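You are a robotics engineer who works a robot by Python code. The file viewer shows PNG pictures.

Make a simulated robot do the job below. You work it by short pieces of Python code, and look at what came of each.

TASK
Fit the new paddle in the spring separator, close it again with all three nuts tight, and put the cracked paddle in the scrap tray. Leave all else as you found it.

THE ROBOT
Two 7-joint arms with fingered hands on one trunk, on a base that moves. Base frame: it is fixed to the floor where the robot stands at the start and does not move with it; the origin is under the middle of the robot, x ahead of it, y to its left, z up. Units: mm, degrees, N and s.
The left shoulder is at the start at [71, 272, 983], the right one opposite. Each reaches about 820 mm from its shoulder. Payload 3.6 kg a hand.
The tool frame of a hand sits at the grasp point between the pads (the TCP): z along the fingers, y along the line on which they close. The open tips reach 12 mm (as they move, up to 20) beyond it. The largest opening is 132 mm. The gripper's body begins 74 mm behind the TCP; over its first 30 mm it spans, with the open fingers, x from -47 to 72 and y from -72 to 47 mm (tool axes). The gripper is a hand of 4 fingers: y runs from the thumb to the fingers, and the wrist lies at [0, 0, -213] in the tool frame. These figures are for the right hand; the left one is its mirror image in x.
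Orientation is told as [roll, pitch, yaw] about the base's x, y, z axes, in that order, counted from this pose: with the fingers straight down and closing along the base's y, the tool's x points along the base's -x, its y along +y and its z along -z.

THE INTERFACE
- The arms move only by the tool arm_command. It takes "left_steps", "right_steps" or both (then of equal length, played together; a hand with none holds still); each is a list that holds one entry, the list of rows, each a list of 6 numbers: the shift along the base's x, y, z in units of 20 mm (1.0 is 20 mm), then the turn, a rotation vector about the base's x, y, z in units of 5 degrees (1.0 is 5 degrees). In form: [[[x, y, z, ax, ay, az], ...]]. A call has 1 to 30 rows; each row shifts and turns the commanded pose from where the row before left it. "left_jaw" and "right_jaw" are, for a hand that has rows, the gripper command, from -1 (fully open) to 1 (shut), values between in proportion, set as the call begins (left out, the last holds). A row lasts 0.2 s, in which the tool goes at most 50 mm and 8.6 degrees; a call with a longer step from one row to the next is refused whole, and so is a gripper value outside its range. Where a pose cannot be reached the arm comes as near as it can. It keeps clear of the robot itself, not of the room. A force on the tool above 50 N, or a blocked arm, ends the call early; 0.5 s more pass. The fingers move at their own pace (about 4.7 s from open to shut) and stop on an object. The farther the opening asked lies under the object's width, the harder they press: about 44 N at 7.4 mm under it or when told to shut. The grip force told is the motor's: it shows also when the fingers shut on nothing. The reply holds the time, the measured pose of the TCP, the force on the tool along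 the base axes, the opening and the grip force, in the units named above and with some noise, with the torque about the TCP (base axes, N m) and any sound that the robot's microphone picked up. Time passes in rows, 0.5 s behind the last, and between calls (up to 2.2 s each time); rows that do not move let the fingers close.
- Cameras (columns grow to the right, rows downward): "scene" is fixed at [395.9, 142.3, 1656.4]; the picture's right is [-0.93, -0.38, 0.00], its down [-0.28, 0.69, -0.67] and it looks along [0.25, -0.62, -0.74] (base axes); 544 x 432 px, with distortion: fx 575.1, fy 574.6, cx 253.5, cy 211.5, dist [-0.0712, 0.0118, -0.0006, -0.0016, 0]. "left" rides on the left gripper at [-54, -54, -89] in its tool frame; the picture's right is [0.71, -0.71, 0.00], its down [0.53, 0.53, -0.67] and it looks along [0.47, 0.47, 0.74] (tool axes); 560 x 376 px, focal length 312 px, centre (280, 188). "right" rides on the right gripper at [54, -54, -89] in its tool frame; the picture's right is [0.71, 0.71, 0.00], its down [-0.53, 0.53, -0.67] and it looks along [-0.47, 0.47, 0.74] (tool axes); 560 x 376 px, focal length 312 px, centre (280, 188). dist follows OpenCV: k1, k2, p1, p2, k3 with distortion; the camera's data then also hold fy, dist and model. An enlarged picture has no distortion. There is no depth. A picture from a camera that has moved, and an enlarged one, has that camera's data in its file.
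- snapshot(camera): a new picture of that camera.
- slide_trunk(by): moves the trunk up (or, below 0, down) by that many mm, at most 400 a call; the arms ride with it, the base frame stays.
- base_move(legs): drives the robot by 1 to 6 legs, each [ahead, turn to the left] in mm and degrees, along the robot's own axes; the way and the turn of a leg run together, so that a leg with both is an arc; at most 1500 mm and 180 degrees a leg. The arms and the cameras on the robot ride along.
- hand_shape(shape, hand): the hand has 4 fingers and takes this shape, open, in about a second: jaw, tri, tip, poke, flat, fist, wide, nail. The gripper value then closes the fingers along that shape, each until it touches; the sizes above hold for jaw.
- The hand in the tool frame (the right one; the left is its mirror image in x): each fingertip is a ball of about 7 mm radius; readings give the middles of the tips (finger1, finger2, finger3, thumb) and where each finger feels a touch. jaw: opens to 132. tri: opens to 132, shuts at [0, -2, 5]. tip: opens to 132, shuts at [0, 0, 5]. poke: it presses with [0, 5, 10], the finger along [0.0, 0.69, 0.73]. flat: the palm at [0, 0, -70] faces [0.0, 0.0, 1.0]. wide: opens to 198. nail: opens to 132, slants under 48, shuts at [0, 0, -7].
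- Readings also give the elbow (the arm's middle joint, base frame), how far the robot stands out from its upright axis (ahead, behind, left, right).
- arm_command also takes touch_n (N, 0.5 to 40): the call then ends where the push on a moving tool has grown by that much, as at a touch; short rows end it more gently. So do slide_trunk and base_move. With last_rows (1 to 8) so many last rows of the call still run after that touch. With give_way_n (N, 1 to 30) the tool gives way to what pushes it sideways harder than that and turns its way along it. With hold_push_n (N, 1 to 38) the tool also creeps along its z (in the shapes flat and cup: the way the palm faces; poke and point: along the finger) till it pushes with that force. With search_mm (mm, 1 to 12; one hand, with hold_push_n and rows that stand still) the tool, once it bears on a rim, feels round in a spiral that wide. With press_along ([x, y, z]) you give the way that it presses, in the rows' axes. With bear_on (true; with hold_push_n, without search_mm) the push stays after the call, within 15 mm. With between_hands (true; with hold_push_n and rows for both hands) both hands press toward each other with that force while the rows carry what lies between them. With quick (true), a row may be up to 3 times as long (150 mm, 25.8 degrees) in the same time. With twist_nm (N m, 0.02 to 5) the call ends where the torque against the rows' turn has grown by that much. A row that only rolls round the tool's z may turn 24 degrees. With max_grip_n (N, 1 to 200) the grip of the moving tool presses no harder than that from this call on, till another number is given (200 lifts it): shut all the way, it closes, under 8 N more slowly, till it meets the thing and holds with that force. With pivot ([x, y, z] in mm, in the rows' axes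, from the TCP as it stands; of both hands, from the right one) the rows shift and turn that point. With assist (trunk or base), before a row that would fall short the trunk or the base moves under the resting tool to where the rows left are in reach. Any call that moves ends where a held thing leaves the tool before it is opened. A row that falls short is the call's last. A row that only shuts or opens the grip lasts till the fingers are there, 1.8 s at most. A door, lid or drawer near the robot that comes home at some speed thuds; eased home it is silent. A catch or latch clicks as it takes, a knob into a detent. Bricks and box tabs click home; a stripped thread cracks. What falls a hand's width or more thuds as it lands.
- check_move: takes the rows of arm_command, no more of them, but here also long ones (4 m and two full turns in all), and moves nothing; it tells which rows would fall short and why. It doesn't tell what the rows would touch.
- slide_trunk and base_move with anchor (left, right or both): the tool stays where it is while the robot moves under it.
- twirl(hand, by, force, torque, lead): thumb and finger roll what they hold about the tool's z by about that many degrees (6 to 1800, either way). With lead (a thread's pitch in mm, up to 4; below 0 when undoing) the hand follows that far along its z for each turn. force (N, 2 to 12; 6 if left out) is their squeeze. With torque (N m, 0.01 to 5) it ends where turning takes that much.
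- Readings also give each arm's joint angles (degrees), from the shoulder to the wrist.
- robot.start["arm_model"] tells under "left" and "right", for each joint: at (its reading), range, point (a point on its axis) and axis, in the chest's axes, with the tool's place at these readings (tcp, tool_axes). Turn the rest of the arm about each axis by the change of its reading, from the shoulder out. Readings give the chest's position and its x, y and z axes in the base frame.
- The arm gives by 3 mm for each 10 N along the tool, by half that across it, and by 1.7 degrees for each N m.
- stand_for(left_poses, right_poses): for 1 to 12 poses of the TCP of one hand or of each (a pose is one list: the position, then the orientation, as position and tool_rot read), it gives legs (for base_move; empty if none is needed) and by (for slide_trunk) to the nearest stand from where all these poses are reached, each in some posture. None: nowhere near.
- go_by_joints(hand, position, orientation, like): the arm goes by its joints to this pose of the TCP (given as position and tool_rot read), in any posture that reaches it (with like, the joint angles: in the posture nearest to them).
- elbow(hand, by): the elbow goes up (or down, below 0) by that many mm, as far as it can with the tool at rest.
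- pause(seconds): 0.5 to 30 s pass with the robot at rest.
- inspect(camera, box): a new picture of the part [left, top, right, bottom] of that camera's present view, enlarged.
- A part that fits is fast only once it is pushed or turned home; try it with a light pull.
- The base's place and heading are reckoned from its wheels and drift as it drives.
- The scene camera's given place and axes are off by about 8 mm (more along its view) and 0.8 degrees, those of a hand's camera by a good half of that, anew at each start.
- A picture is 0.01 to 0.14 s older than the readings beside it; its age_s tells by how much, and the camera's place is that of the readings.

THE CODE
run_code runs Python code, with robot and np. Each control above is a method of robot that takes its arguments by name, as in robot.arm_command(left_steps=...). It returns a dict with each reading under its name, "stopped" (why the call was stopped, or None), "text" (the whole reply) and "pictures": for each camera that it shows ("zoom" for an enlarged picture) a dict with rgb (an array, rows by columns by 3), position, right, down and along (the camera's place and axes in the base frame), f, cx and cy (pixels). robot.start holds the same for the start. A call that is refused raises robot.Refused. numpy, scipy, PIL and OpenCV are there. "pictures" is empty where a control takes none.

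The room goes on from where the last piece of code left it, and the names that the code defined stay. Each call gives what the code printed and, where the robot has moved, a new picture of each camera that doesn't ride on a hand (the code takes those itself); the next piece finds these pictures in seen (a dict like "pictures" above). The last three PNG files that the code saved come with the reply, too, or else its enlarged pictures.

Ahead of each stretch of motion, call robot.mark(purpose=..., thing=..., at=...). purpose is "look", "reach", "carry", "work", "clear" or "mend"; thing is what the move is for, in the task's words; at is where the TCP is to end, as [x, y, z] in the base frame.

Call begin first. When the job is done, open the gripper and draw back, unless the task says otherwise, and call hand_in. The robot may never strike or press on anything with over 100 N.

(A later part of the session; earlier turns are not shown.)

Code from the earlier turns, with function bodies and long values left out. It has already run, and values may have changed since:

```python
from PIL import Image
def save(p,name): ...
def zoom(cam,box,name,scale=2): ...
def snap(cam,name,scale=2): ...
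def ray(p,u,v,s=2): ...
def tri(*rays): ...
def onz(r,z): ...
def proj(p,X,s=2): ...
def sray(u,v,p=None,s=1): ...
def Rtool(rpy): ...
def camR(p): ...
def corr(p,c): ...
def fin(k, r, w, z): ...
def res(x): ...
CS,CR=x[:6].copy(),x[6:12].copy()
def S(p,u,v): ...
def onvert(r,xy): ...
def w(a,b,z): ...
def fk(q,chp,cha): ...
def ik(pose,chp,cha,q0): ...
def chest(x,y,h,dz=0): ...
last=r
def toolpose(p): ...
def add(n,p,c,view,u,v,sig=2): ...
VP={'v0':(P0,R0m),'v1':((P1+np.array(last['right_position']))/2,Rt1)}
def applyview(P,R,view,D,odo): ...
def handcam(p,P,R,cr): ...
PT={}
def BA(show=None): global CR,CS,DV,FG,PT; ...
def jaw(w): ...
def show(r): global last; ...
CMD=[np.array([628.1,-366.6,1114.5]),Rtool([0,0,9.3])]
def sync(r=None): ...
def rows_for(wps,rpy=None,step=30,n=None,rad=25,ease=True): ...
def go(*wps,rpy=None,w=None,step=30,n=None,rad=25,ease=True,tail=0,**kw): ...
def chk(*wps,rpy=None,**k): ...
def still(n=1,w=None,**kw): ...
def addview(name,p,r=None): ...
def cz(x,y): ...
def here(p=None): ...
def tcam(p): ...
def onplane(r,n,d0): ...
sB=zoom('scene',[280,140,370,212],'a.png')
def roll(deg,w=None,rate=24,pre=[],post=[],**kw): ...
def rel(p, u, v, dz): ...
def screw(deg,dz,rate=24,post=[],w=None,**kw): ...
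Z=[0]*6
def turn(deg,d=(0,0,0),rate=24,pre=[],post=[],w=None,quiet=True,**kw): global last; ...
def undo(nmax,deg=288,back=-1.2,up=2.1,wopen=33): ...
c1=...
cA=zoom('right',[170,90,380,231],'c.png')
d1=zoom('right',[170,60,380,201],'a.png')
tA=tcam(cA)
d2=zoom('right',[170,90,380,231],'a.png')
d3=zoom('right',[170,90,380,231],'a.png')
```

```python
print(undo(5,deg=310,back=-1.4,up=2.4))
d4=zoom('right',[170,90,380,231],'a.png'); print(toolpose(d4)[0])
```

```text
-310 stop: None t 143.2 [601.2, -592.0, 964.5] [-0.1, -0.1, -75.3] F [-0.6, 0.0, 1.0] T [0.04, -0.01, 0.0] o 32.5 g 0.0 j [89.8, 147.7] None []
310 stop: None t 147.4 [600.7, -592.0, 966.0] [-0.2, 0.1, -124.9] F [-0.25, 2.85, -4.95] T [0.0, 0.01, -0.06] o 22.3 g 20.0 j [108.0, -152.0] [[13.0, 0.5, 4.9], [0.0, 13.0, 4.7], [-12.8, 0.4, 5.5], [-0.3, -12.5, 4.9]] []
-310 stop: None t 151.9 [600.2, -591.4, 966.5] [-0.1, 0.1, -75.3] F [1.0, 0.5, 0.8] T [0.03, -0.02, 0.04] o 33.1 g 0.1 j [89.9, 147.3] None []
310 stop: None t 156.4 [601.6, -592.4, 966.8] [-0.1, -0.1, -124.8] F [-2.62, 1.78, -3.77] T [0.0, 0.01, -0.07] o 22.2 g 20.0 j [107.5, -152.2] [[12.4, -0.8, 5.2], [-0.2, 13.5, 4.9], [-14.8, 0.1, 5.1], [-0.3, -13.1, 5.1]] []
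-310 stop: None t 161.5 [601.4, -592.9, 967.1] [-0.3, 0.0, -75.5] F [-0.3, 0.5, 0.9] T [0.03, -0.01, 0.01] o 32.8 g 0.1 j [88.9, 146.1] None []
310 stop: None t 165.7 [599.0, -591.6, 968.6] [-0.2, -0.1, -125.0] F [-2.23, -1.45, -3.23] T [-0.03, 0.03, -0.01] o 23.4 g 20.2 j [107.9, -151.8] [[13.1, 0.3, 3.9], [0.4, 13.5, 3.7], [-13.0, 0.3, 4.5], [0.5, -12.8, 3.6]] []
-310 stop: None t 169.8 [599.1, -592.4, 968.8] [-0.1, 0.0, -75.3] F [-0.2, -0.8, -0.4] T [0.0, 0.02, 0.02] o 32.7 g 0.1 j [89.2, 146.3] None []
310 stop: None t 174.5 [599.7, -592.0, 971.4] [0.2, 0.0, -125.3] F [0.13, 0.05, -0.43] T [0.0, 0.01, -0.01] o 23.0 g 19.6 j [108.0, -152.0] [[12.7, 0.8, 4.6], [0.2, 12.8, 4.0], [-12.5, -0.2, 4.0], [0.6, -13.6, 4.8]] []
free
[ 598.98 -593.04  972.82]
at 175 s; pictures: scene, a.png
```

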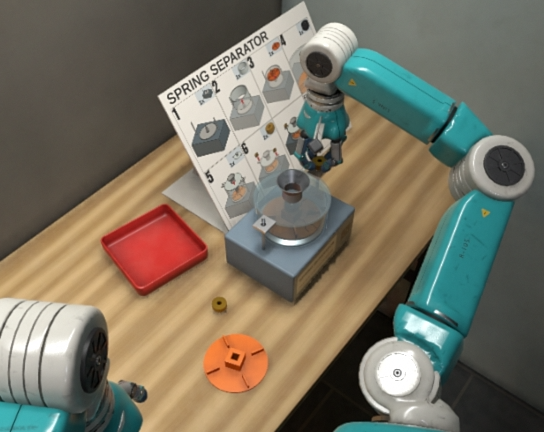

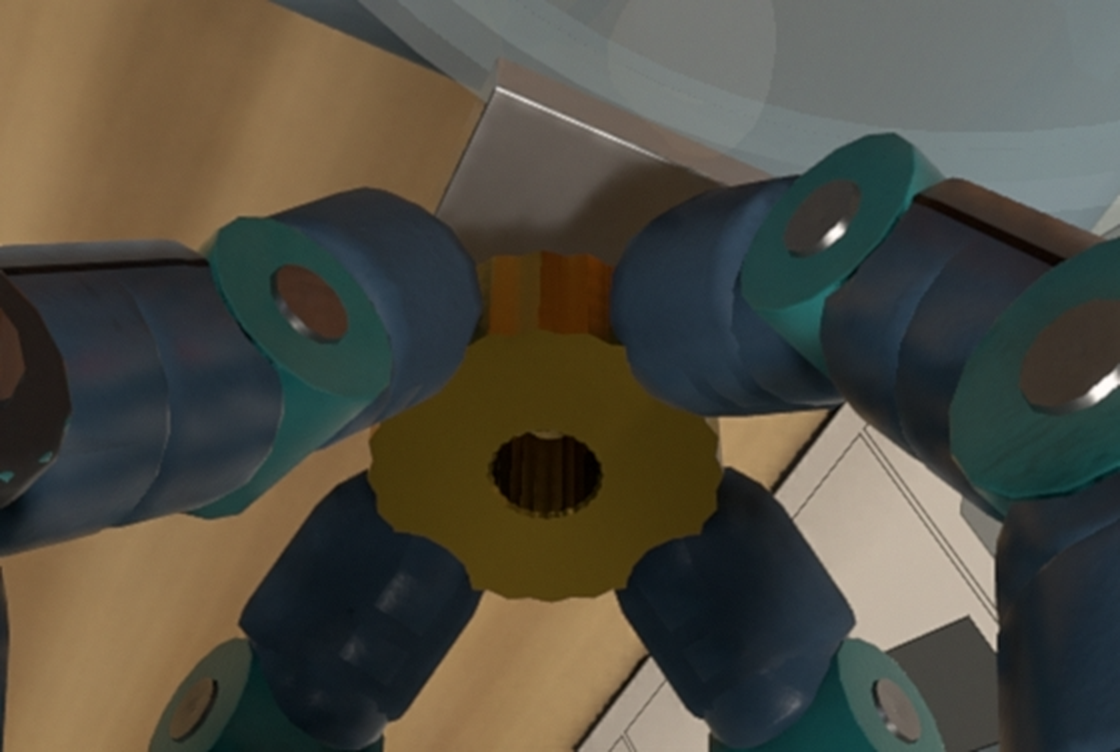

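```python
CMD[0]=np.array([599.5,-592.4,972.0]); CMD[1]=Rtool([0,0,234.8])
robot.mark(purpose='carry',thing='far lid nut',at=[725,-299,815])
r=go(CMD[0]+[0,0,15],n=4,ease=False,touch_n=5)
if not r['stopped']:
    chk([599.5,-592.4,1025],[725,-299,1005],[725,-299,824],rpy=[0,0,118],n=24,rad=50)
    go([599.5,-592.4,1025],[725,-299,1005],[725,-299,824],rpy=[0,0,118],n=24,rad=50)
    r=go([725,-299,811],n=7,ease=False,touch_n=2.5)
    PBset=here().copy(); print(PBset)
    c2=snap('right','a.png',1)
```

```text
stop: None | t 175.8 pos [600.6, -592.1, 986.7] rot [-0.1, 0.1, -125.4] F [0.0, -0.4, -0.3] T [-0.03, 0.01, -0.06] open 23.0 grip 20.3
    right_fingertips: [[15.6, 0.3, 4.1], [0.3, 16.8, 4.4], [-17.0, 0.3, 4.2], [-0.5, -15.4, 6.0]] | right_touch: [[13.9, 0.2, 4.1], [-0.5, 12.9, 3.9], [-13.2, 0.6, 3.6], [-0.4, -12.6, 4.9]] | right_joint angles: [82.5, 130.9, -61.3, 86.7, -67.4, 109.9, -152.3] | right joints allow a turn about the tool's z of: [340.0, -20.0] | chest position: [287.8, 20.0, 952.7]
every row is in reach
right fingertips at the last pose, as now bent (base frame): [[733.0, -313.0, 820.0], [711.0, -307.0, 820.0], [718.0, -284.0, 820.0], [740.0, -292.0, 819.0]]
stop: None | t 181.1 pos [727.3, -299.2, 823.2] rot [0.0, 0.1, 118.1] F [-0.1, -0.6, -0.8] T [-0.02, -0.01, -0.01] open 23.2 grip 19.7
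    right_fingertips: [[15.6, 0.3, 4.1], [0.3, 16.8, 4.4], [-17.0, 0.3, 4.2], [0.9, -16.0, 3.4]] | right_touch: [[13.2, -0.5, 3.7], [-0.2, 12.8, 4.7], [-12.7, -0.2, 4.3], [0.1, -13.3, 4.2]] | right_joint angles: [-25.3, 136.3, 27.5, 109.7, -54.5, 64.6, 10.1] | right joints allow a turn about the tool's z of: [170.0, -190.0] | chest position: [287.9, 20.2, 952.9]
stop: stopped in row 6 (right hand): the force on the tool changed by as much as was asked; the commanded pose now lies on the row's line, as far along as the tool got | t 182.8 pos [727.1, -299.1, 815.6] rot [0.0, 0.1, 118.1] F [-0.1, -0.3, 0.7] T [-0.03, -0.01, 0.0] open 23.1 grip 20.1
    right_fingertips: [[15.6, 0.3, 4.1], [0.3, 16.8, 4.4], [-17.0, 0.3, 4.2], [0.9, -16.0, 3.4]] | right_touch: [[11.7, 0.2, 4.1], [0.7, 12.6, 4.3], [-13.2, 0.3, 3.9], [0.0, -13.2, 4.0]] | right_joint angles: [-26.1, 136.6, 27.3, 110.2, -54.9, 63.2, 10.3] | right joints allow a turn about the tool's z of: [170.0, -190.0] | chest position: [287.9, 20.2, 952.9] | stopped in row 6 (right hand): the force on the tool changed by as much as was asked; the commanded pose now lies on the row's line, as far along as the tool got
[ 726.01 -298.58  815.93]
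at 183 s; pictures: scene, a.png
```

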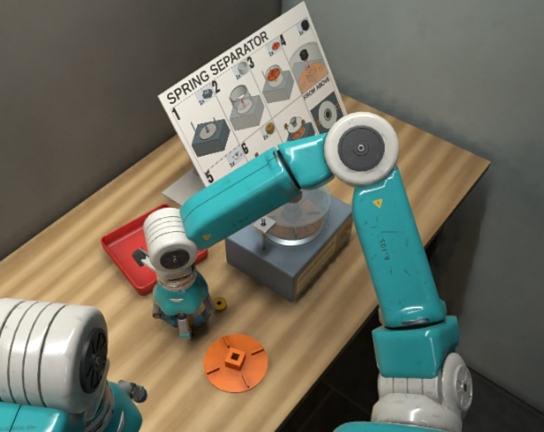

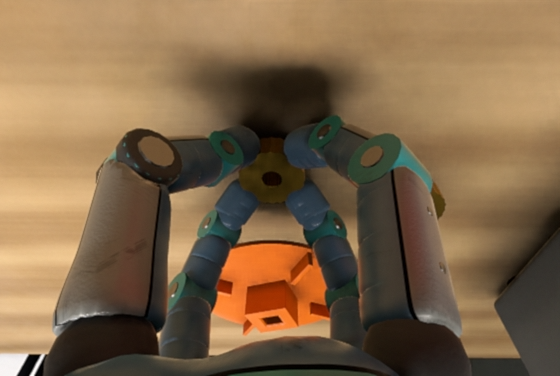

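```python
SA=np.array([642.8,-438.4]); SB=np.array([600.3,-592.3]); C2=(SA+SB)/2
CMD[1]=Rtool([0,0,118.1])
robot.mark(purpose='clear',thing='far lid nut',at=[726,-299,816])
still(1,w=36)
robot.mark(purpose='reach',thing='lid of the spring separator',at=[*C2,963])
go([726.5,-299,1030],[*C2,1030],[*C2,1003],rpy=[0,0,-35],n=26,rad=45)
e1=snap('right','a.png'); addview('v7',e1)
s5=zoom('scene',[235,150,350,260],'b.png')
```

```text
stop: None | t 184.1 pos [727.1, -299.1, 815.5] rot [0.0, 0.1, 118.1] F [0.2, 0.5, -1.1] T [-0.01, -0.01, 0.0] open 36.9 grip 0.1
    right_mean force: [0.18, -0.19, 0.35] | right_fingertips: [[23.8, 0.2, 4.3], [0.5, 24.9, 5.4], [-23.9, -0.3, 5.0], [-0.3, -24.2, 5.4]] | right_joint angles: [-26.2, 136.6, 27.3, 110.2, -54.9, 63.2, 10.3] | right joints allow a turn about the tool's z of: [170.0, -190.0] | chest position: [287.9, 20.2, 952.9]
stop: None | t 189.7 pos [621.4, -515.1, 1002.5] rot [-0.1, -0.1, -35.2] F [-0.1, 0.4, 0.3] T [0.0, -0.02, -0.03] open 37.1 grip 0.2
    right_fingertips: [[24.4, 0.2, 5.0], [0.5, 24.9, 5.4], [-23.9, -0.3, 5.0], [-0.3, -24.2, 5.4]] | right_joint angles: [48.2, 139.6, -38.5, 94.6, -48.6, 97.0, 123.4] | right joints allow a turn about the tool's z of: [50.0, -300.0] | chest position: [287.8, 20.2, 953.0]
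v7 [ 622.79 -513.77 1003.46] [621.4, -515.1, 1002.5] [ -0.18  -0.14 -35.29]
at 190 s; pictures: scene, a.png, b.png
```

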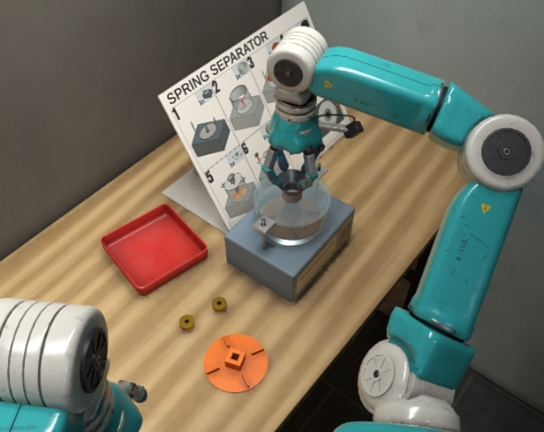

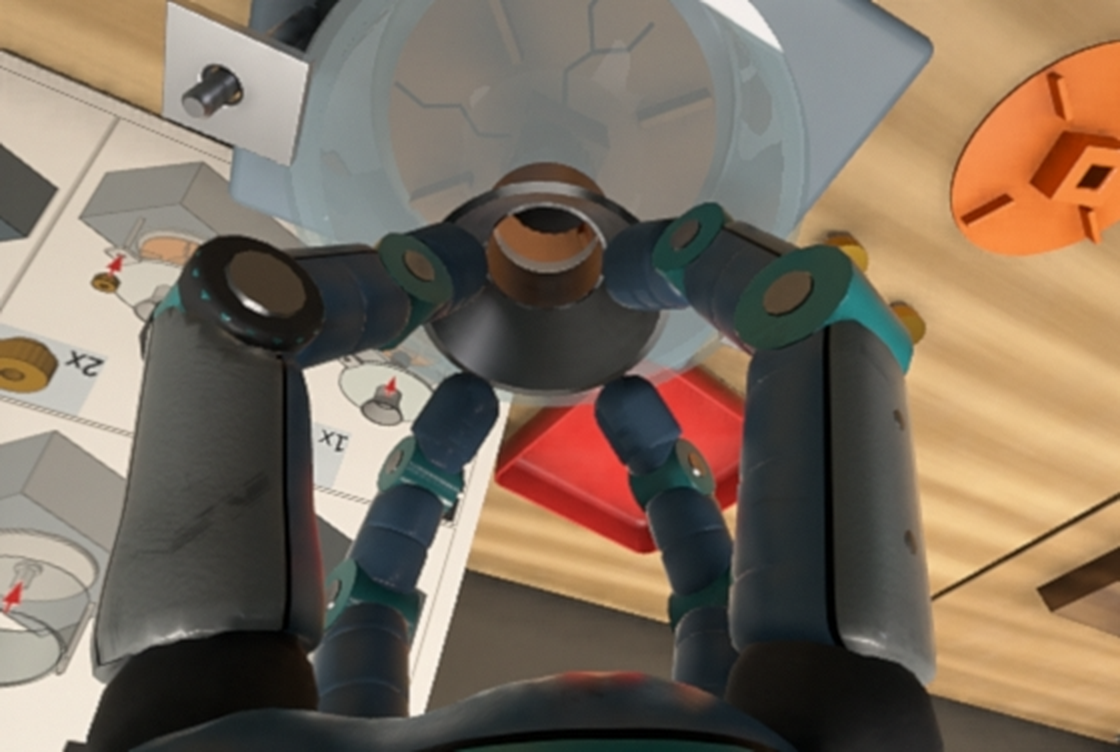

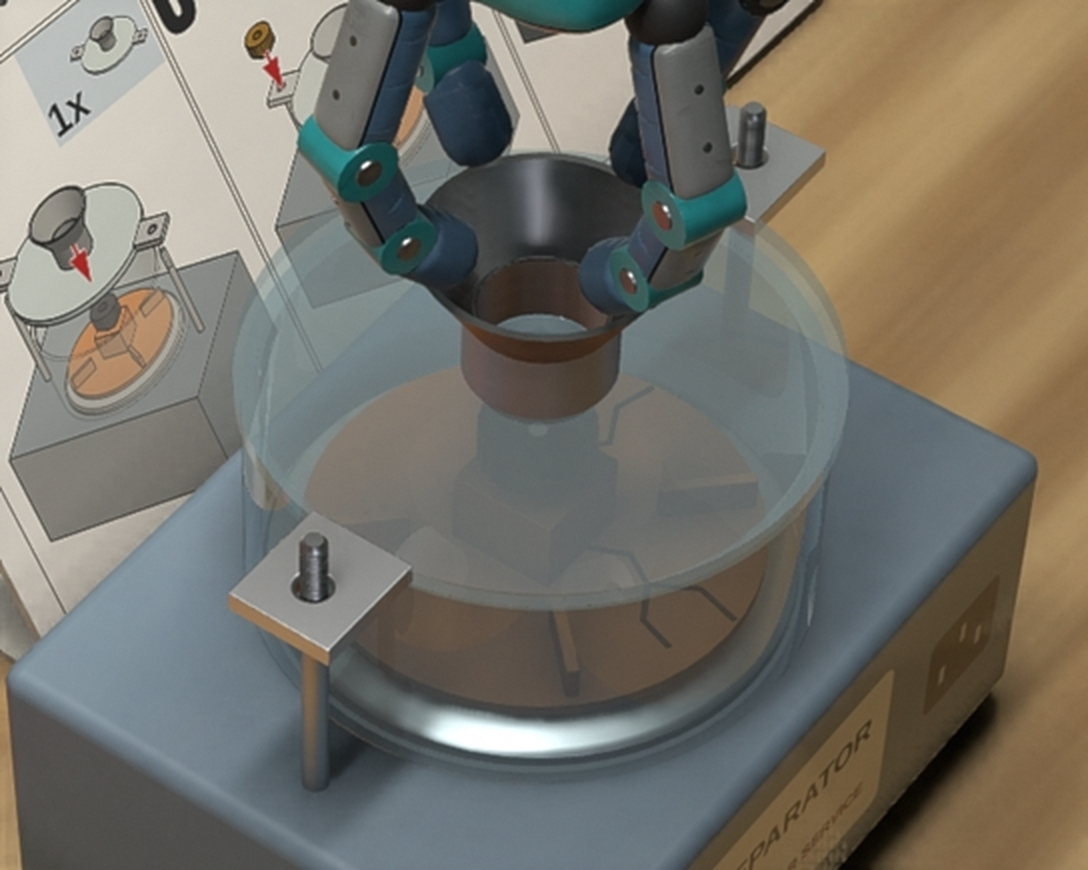

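```python
def circ(P):
    P=np.array(P)[:,:2]; A_=np.c_[2*P,np.ones(len(P))]; s=np.linalg.lstsq(A_,(P**2).sum(1),rcond=None)[0]; return s[:2],np.sqrt(s[2]+s[:2]@s[:2])
print(circ([rel(e1,*uv,20) for uv in [(545,186),(545,396),(424,325),(668,318),(445,221),(640,218),(480,383),(610,383)]]))
print('B',tri(ray(corr(e1,CR),194,104),S(s5,753,106)),'A',onz(S(s5,314,538),963.7))
CMD[0]=VP['v7'][0].copy()
rows,Pe,Rt=rows_for([[*C2,963]],n=6)
r=show(robot.arm_command(right_steps=[[Z]+rows],right_jaw=jaw(66))); CMD[0]=Pe
e2=snap('right','a.png'); print(toolpose(e2)[0])
```

```text
(array([ 1.19, -0.41]), np.float64(27.999617320759896))
B (array([ 600.7 , -591.29,  964.47]), [0.1, 0.1]) A [ 642.53 -438.15  963.7 ]
stop: None | t 192.0 pos [621.0, -516.7, 964.4] rot [-0.1, -0.1, -35.2] F [-0.1, -0.7, 1.0] T [0.0, -0.01, 0.01] open 65.8 grip 0.0
    right_fingertips: [[40.5, 0.1, 4.7], [0.5, 39.1, 5.0], [-39.7, -0.3, 4.6], [0.0, -38.7, 4.6]] | right_joint angles: [54.4, 138.5, -46.5, 100.8, -51.8, 92.3, 125.3] | right joints allow a turn about the tool's z of: [50.0, -310.0] | chest position: [287.9, 20.2, 952.7]
[ 620.11 -516.43  963.8 ]
at 192 s; pictures: scene, a.png
```

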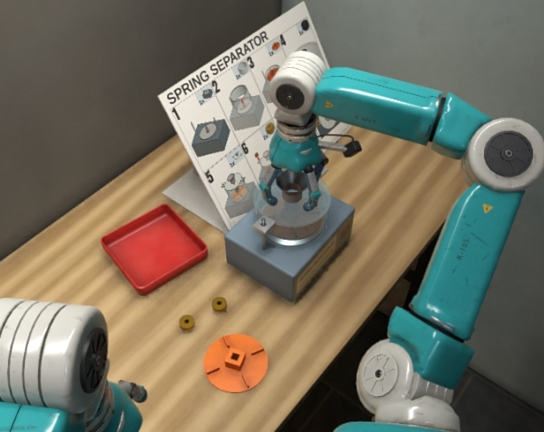

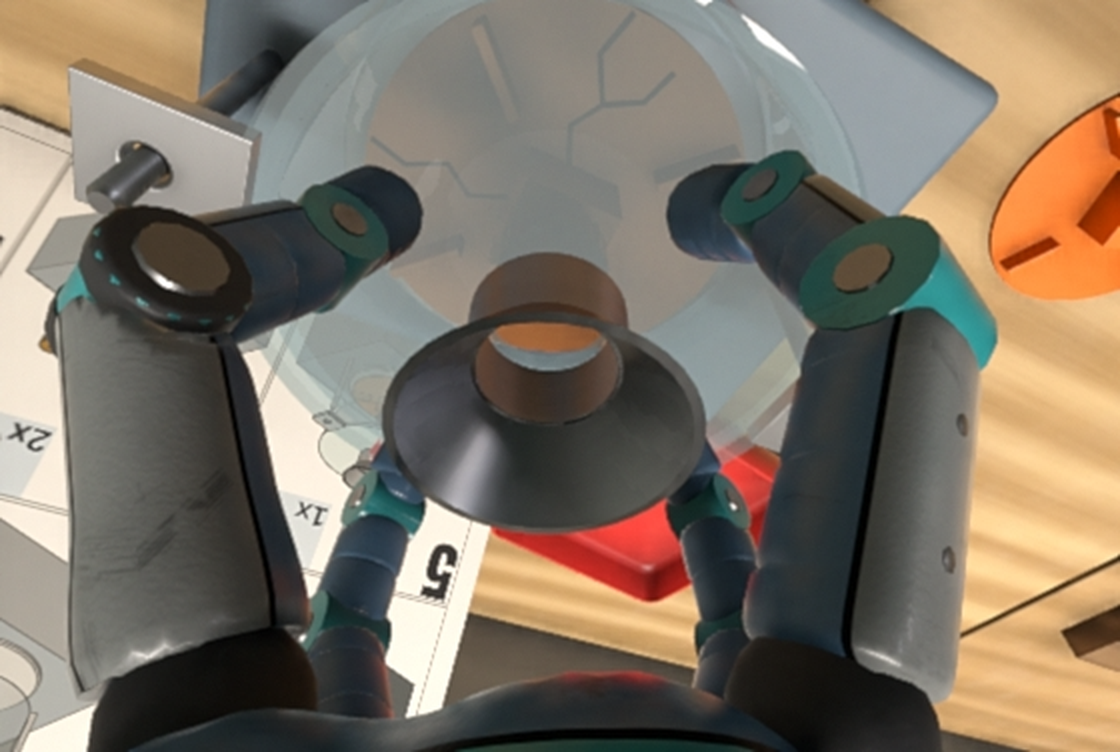

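```python
for dz in (-19,-20.5): print(circ([rel(e2,*uv,dz) for uv in [(545,310),(545,531),(382,425),(707,425),(430,344),(660,344),(440,509),(650,509)]]))
go(CMD[0]+[1.0,0.8,-0.6],n=7,ease=False,w=0,max_grip_n=16,tail=2)
e3=snap('right','a.png'); LIDP=here(e3).copy(); LIDR=last['right_tool_rot']; print(LIDP)
e3z=zoom('right',[20,20,170,121],'b.png')
s6=zoom('scene',[235,150,350,260],'c.png')
```

```text
(array([2.44, 1.01]), np.float64(28.03242826219528))
(array([0.8 , 0.79]), np.float64(27.46379248391821))
stop: None | t 195.6 pos [621.4, -516.3, 962.7] rot [-0.2, -0.2, -35.4] F [-2.2, 0.1, 2.4] T [-0.02, -0.02, -0.14] open 32.4 grip 16.2
    right_mean force: [-1.85, 0.07, 2.34] | right_fingertips: [[21.3, 0.0, 4.5], [0.5, 22.0, 4.6], [-20.7, -0.3, 4.7], [-0.7, -21.5, 3.8]] | right_touch: [[16.9, -0.8, 5.6], [1.9, 17.7, 3.7], [-17.5, 1.0, 4.8], [-1.8, -17.4, 4.4]] | right_joint angles: [54.2, 138.3, -46.4, 100.9, -51.9, 92.0, 125.7] | right joints allow a turn about the tool's z of: [50.0, -310.0] | chest position: [287.5, 20.3, 952.7]
[ 621.38 -516.3   962.75]
at 196 s; pictures: scene, a.png, b.png, c.png
```

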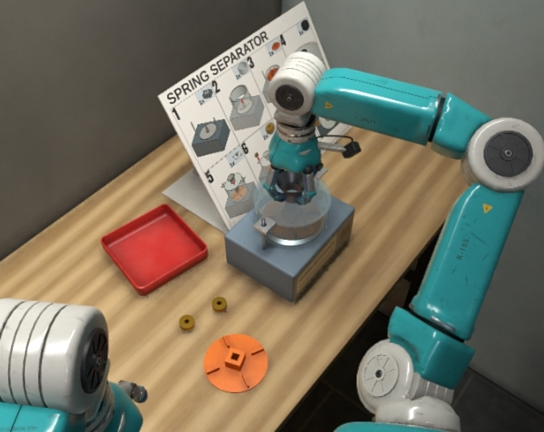

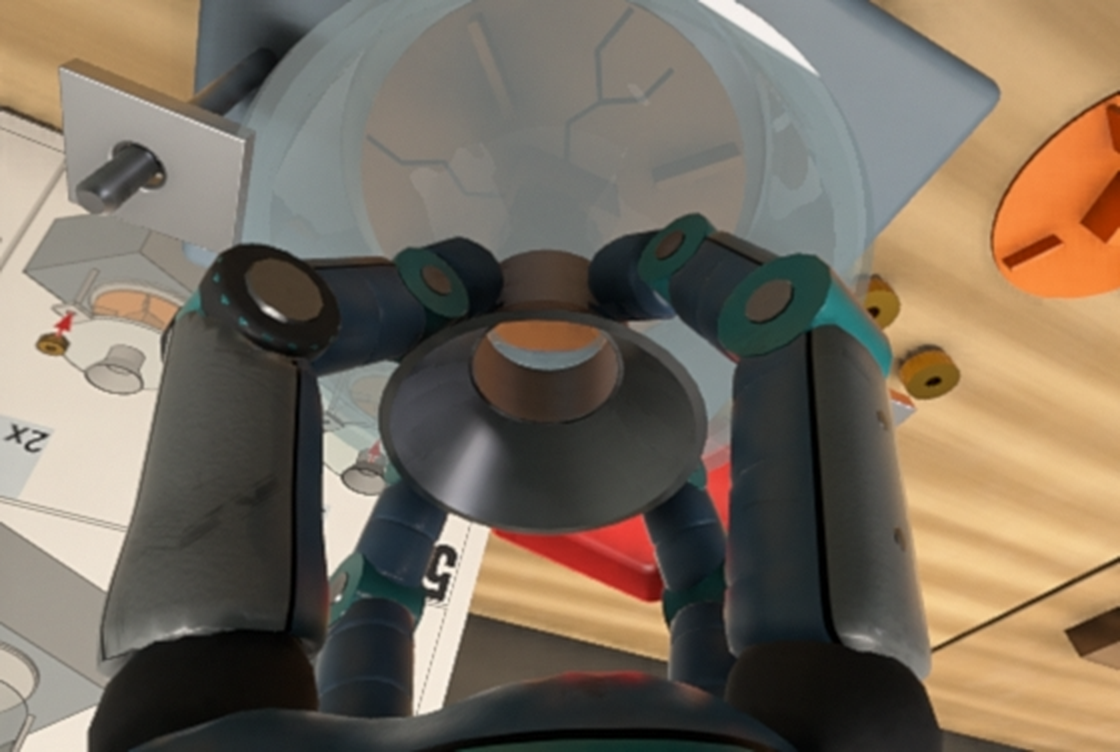

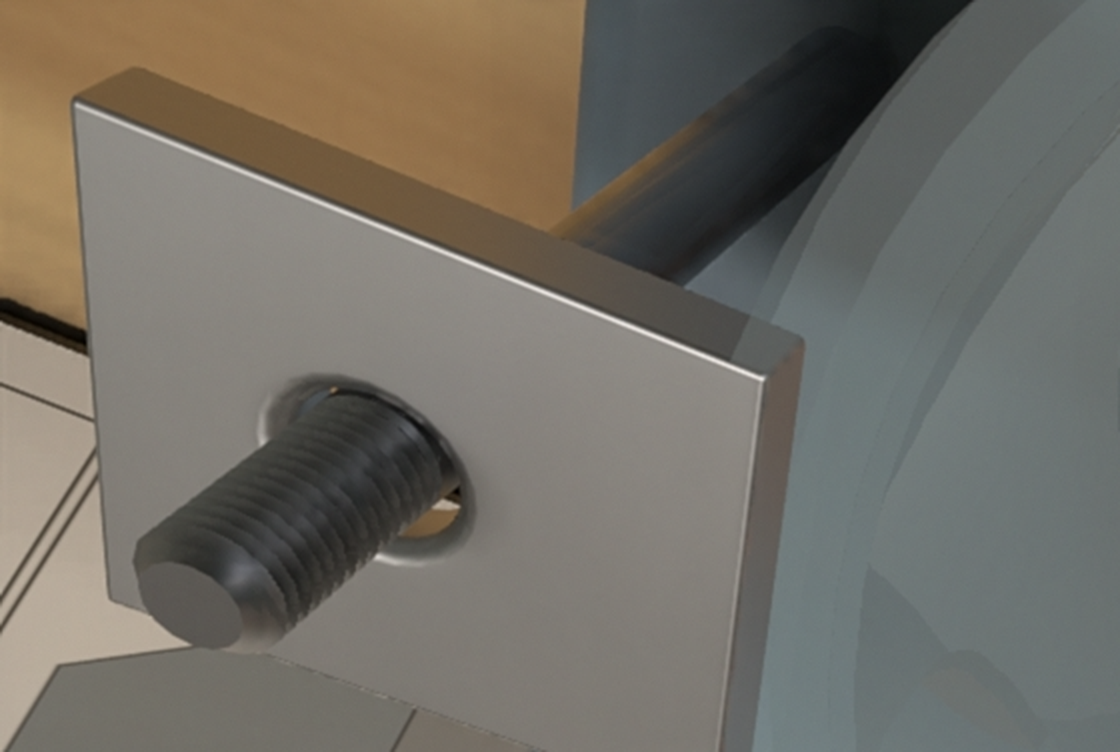

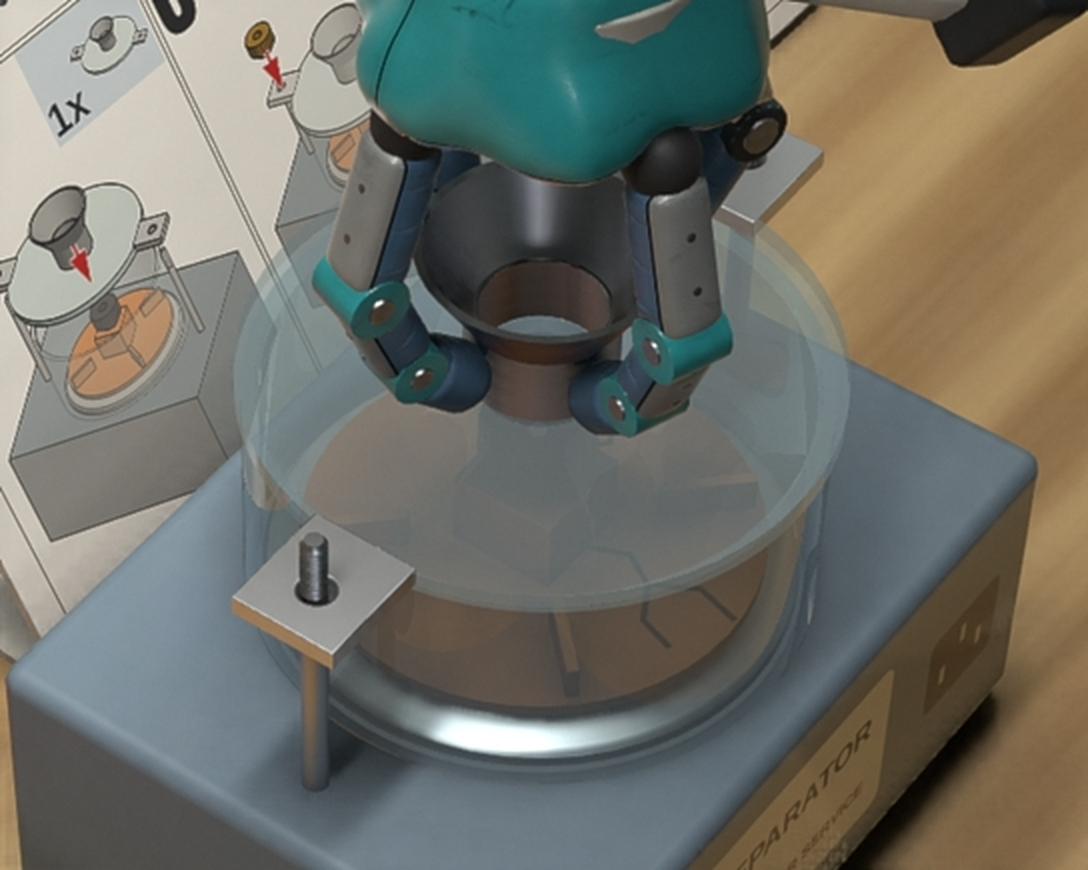

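```python
robot.mark(purpose='carry',thing='lid of the spring separator',at=[548,-714,822])
CMD[1]=Rtool([0,0,-35.2])
r=go(CMD[0]+[0,0.2,30],rpy=[0,0,-35.7],n=7,ease=False,touch_n=12,tail=2)
e4=snap('right','a.png'); print(here(e4))
s7=zoom('scene',[235,150,350,260],'c.png')
chk([621.4,-516,1003],[548,-714,1003],[548,-714,835],n=18)
```

```text
stop: None | t 197.7 pos [620.5, -515.6, 992.9] rot [-0.1, -0.1, -35.3] F [-0.1, -0.2, -0.8] T [-0.02, -0.02, -0.02] open 32.3 grip 15.9
    right_mean force: [-0.13, 0.01, -1.71] | right_fingertips: [[21.1, 0.1, 4.1], [-0.7, 21.6, 4.8], [-20.7, -0.3, 4.7], [-0.3, -19.6, 3.8]] | right_touch: [[17.6, -1.0, 4.3], [1.6, 18.4, 4.0], [-16.9, 1.2, 4.5], [-0.8, -16.3, 3.3]] | right_joint angles: [52.6, 138.0, -41.1, 96.5, -50.9, 97.4, 125.2] | right joints allow a turn about the tool's z of: [50.0, -310.0] | chest position: [287.9, 20.1, 952.7]
[ 620.7  -516.11  992.74]
every row is in reach
right fingertips at the last pose, as now bent (base frame): [[531.0, -701.0, 831.0], [561.0, -696.0, 830.0], [565.0, -726.0, 830.0], [537.0, -730.0, 831.0]]
at 198 s; pictures: scene, a.png, c.png
```

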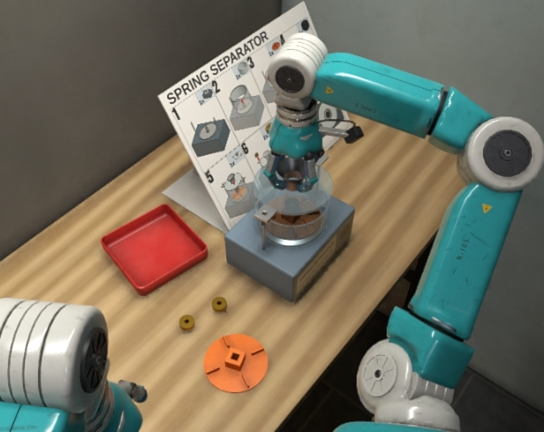

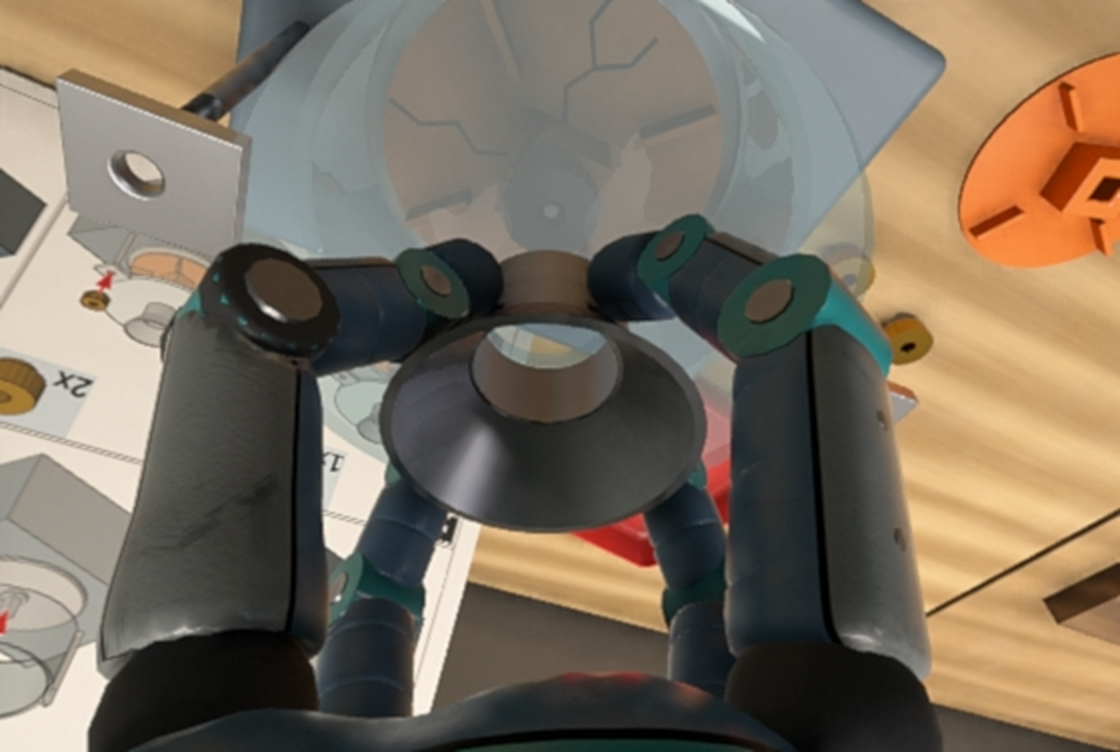

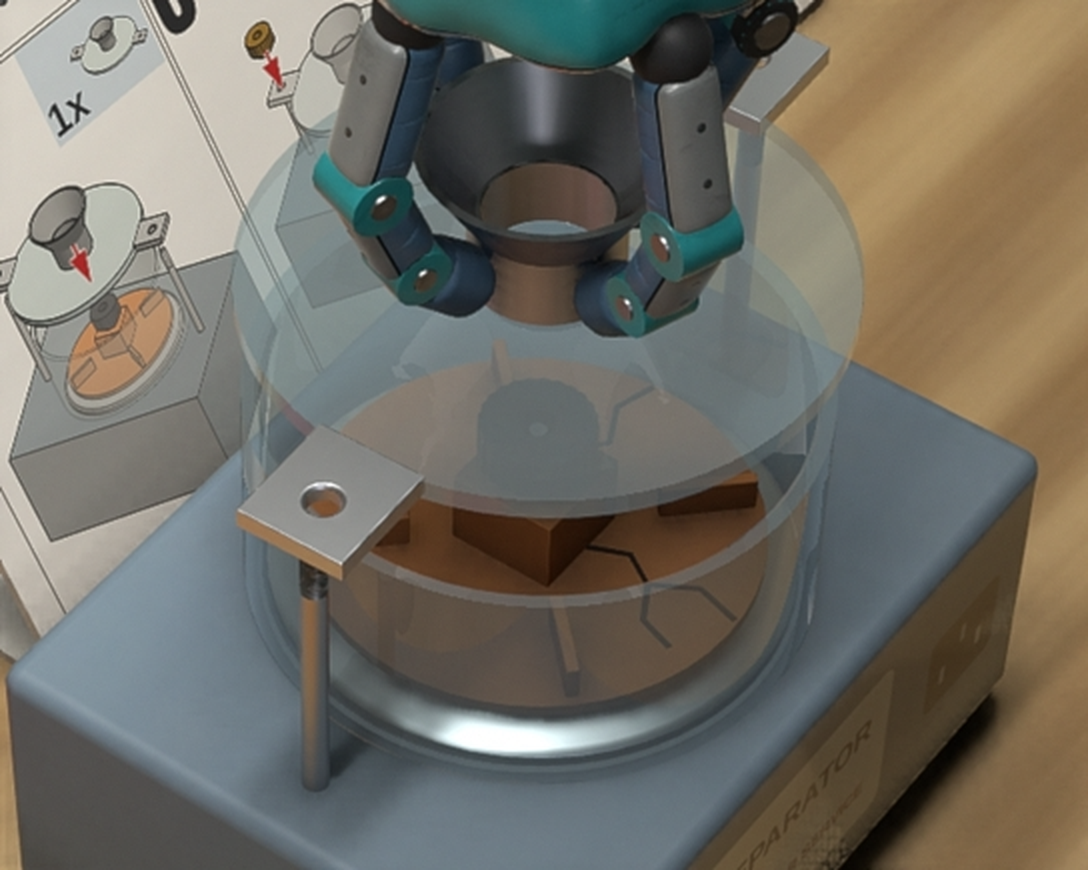

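```python
go([615,-531,1003],[546,-716,1003],[546,-716,829],n=18,rad=25)
r=go([546,-716,814],n=8,ease=False,touch_n=3)
LIDset=here().copy(); print(LIDset)
e5=snap('right','a.png',1)
```

```text
stop: None | t 201.7 pos [546.8, -715.4, 828.0] rot [0.1, 0.0, -35.8] F [0.0, 0.3, -1.0] T [0.0, 0.0, -0.03] open 32.3 grip 15.7
    right_fingertips: [[21.1, 0.1, 4.1], [-0.7, 21.6, 4.8], [-20.7, -0.3, 4.7], [-0.3, -19.6, 3.8]] | right_touch: [[16.3, -0.8, 4.3], [0.5, 17.8, 4.7], [-16.7, 0.8, 5.1], [-1.2, -16.9, 4.5]] | right_joint angles: [62.8, 132.9, -91.5, 76.8, -52.1, 73.7, 87.3] | right joints allow a turn about the tool's z of: [90.0, -260.0] | chest position: [287.9, 20.0, 952.2]
stop: stopped in row 7 (right hand): the force on the tool changed by as much as was asked; the commanded pose now lies on the row's line, as far along as the tool got | t 203.6 pos [546.3, -715.7, 820.1] rot [0.1, 0.0, -35.8] F [-0.4, -0.6, -0.1] T [-0.01, -0.06, -0.02] open 32.3 grip 16.3
    right_fingertips: [[21.1, 0.1, 4.1], [0.0, 21.0, 4.2], [-20.7, -0.3, 4.7], [-0.3, -19.6, 3.8]] | right_touch: [[16.9, -0.6, 4.1], [1.1, 17.7, 4.1], [-17.1, 1.1, 4.5], [-0.7, -16.8, 3.8]] | right_joint angles: [62.7, 132.5, -92.7, 77.4, -51.7, 72.1, 87.3] | right joints allow a turn about the tool's z of: [90.0, -260.0] | chest position: [287.8, 20.2, 952.2] | stopped in row 7 (right hand): the force on the tool changed by as much as was asked; the commanded pose now lies on the row's line, as far along as the tool got
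[ 546.35 -715.49  819.4 ]
at 204 s; pictures: scene, a.png
```

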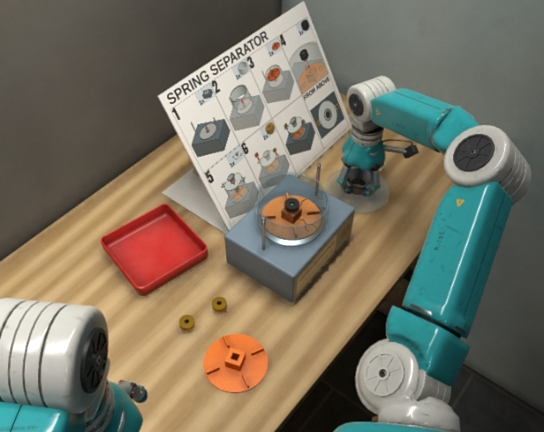

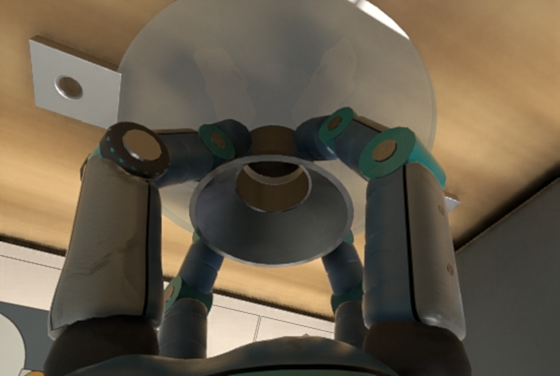

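```python
s8=zoom('scene',[247,172,337,248],'a.png')
g=np.clip((s8['rgb']/255.)**0.6*255,0,255).astype(np.uint8)
Image.fromarray(g).crop((190,130,350,320)).resize((800,950),Image.LANCZOS).save('b.png')
```

```text
at 204 s; pictures: a.png, b.png
```

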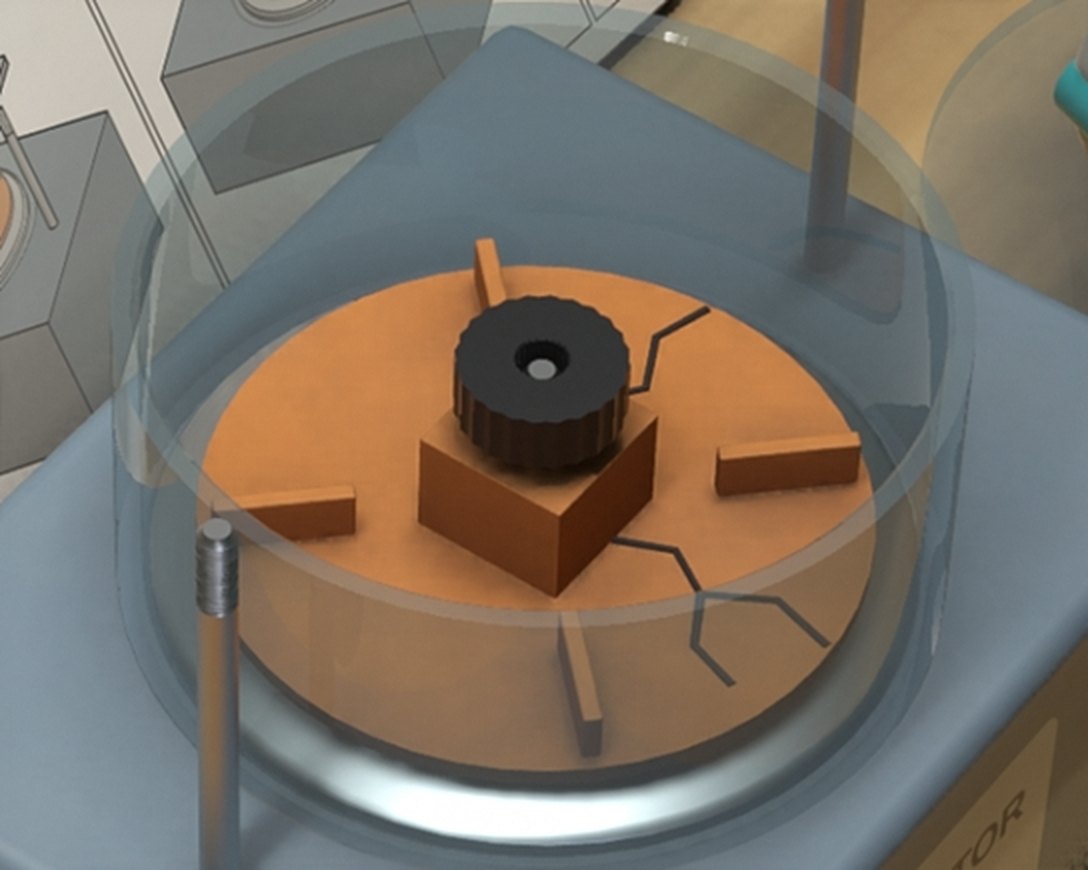

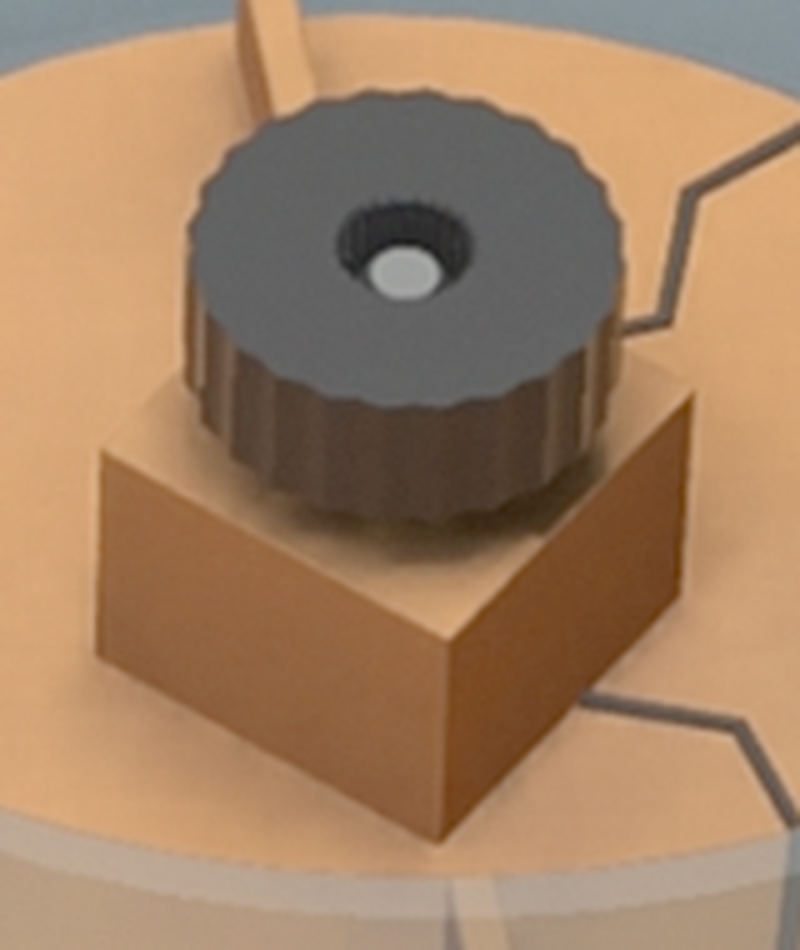

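```python
As=onz(S(s5,314,538),963.8); Bs=onz(S(s5,753,106),963.8); Cs=(As+Bs)/2; print(As,Bs,Cs,np.degrees(np.arctan2(*(As-Bs)[1::-1])),onz(S(s8,217,528),963.8))
for n,uv in dict(nuttop=(542,358),spindle=(542,369),knurlbot=(542,358+46),hubtop=(539,428),disc=(536,511),rim=(542,303)).items(): print(n,onvert(S(s8,*uv),Cs))
H=[onz(S(s8,*uv),915.5) for uv in [(420,440),(560,515),(657,416)]]; print(H,np.degrees(np.arctan2(*(H[0]-H[2])[1::-1]))-45,(H[0]+H[2])/2)
print('rim in',circ([onz(S(s8,*uv),943.5) for uv in [(136,320),(949,320),(542,609),(542,19)]]),'out',circ([onz(S(s8,*uv),943.5) for uv in [(111,320),(974,320),(542,628)]]))
Hn=[PT[k] for k in ('h0','h1','h2','h3')]; print(np.mean(Hn,0),np.degrees(np.arctan2(*(Hn[3]-Hn[1])[1::-1]))-45,np.degrees(np.arctan2(*(Hn[2]-Hn[0])[1::-1]))-135)
for nm,p,uvs in [('w22',c1,[(316,303),(738,313)]),('w37',e1,[(268,280),(787,292)]),('w32',e3,[(284,289),(768,301)]),('w66',e2,[(176,255),(861,266)])]:
    t=tcam(p); print(nm,onplane(ray(t,*uvs[0]),[1,0,0],8.5),onplane(ray(t,*uvs[1]),[0,1,0],-7.5))
```

```text
[ 642.5  -438.07  963.8 ] [ 600.94 -592.03  963.8 ] [ 621.72 -515.05  963.8 ] 74.89415073641717 [ 642.37 -437.8   963.8 ]
nuttop [ 621.56 -515.1   930.19]
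spindle [ 621.48 -515.13  927.8 ]
knurlbot [ 621.24 -515.21  920.1 ]
hubtop [ 621.5  -515.12  914.74]
disc [ 621.34 -515.17  895.95]
rim [ 621.94 -514.98  942.06]
[array([ 637.04, -505.46,  915.5 ]), array([ 612.28, -499.11,  915.5 ]), array([ 605.62, -523.43,  915.5 ])] -15.222534211908222 [ 621.33 -514.44  915.5 ]
rim in (array([ 621.71, -513.89]), np.float64(60.01543192974806)) out (array([ 621.69, -513.81]), np.float64(63.589100071160686))
[ 621.09 -266.34  821.52] 2.871439718725192 3.122000178154053
w22 [  8.5  -43.67 -33.85] [ 42.    -7.5  -32.64]
w37 [  8.5  -49.18 -35.09] [ 48.03  -7.5  -34.5 ]
w32 [  8.5  -47.33 -34.88] [ 45.74  -7.5  -33.94]
w66 [  8.5  -57.26 -39.51] [ 55.65  -7.5  -37.72]
at 204 s; pictures: none, as the robot has not moved
```

```python
CMD[1]=Rtool([0,0,-35.7])
robot.mark(purpose='clear',thing='lid of the spring separator',at=[546,-716,875])
rows,Pe,Rt=rows_for([CMD[0]+[0,0,55]],n=4,ease=False)
r=show(robot.arm_command(right_steps=[[Z]+rows],right_jaw=jaw(68))); CMD[0]=Pe
robot.mark(purpose='reach',thing='paddle nut',at=[621.4,-515.3,931])
C2=np.array([621.4,-515.3])
go([546.3,-715.5,1005],[*C2,1005],[*C2,951],rpy=[0,0,-62],w=34,n=18,rad=40)
h1=zoom('right',[170,30,380,171],'a.png'); addview('v8',h1)
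s9=zoom('scene',[315,145,405,225],'b.png',1)
```

```text
stop: None | t 206.1 pos [545.3, -715.9, 875.1] rot [0.0, 0.0, -35.8] F [-0.2, -0.4, 0.4] T [0.0, -0.02, 0.0] open 67.8 grip 0.0
    right_fingertips: [[40.5, 0.3, 4.7], [0.6, 40.2, 4.3], [-40.7, -0.5, 5.1], [-0.1, -39.8, 5.3]] | right_joint angles: [60.5, 134.6, -83.9, 73.6, -52.4, 81.2, 86.9] | right joints allow a turn about the tool's z of: [90.0, -260.0] | chest position: [287.9, 20.1, 952.2]
stop: None | t 210.0 pos [621.8, -514.6, 950.9] rot [0.0, 0.1, -61.9] F [0.2, -0.1, -0.6] T [0.03, -0.01, 0.04] open 34.5 grip 0.0
    right_fingertips: [[23.8, -0.6, 4.6], [0.2, 24.2, 5.2], [-23.7, 0.1, 5.3], [0.1, -23.8, 5.7]] | right_joint angles: [50.8, 139.9, -47.1, 102.3, -49.9, 88.1, 150.9] | right joints allow a turn about the tool's z of: [20.0, -330.0] | chest position: [287.8, 20.2, 952.3]
v8 [ 621.1  -514.25  951.39] [621.8, -514.6, 950.9] [ -0.03   0.3  -61.94]
at 210 s; pictures: scene, a.png, b.png
```

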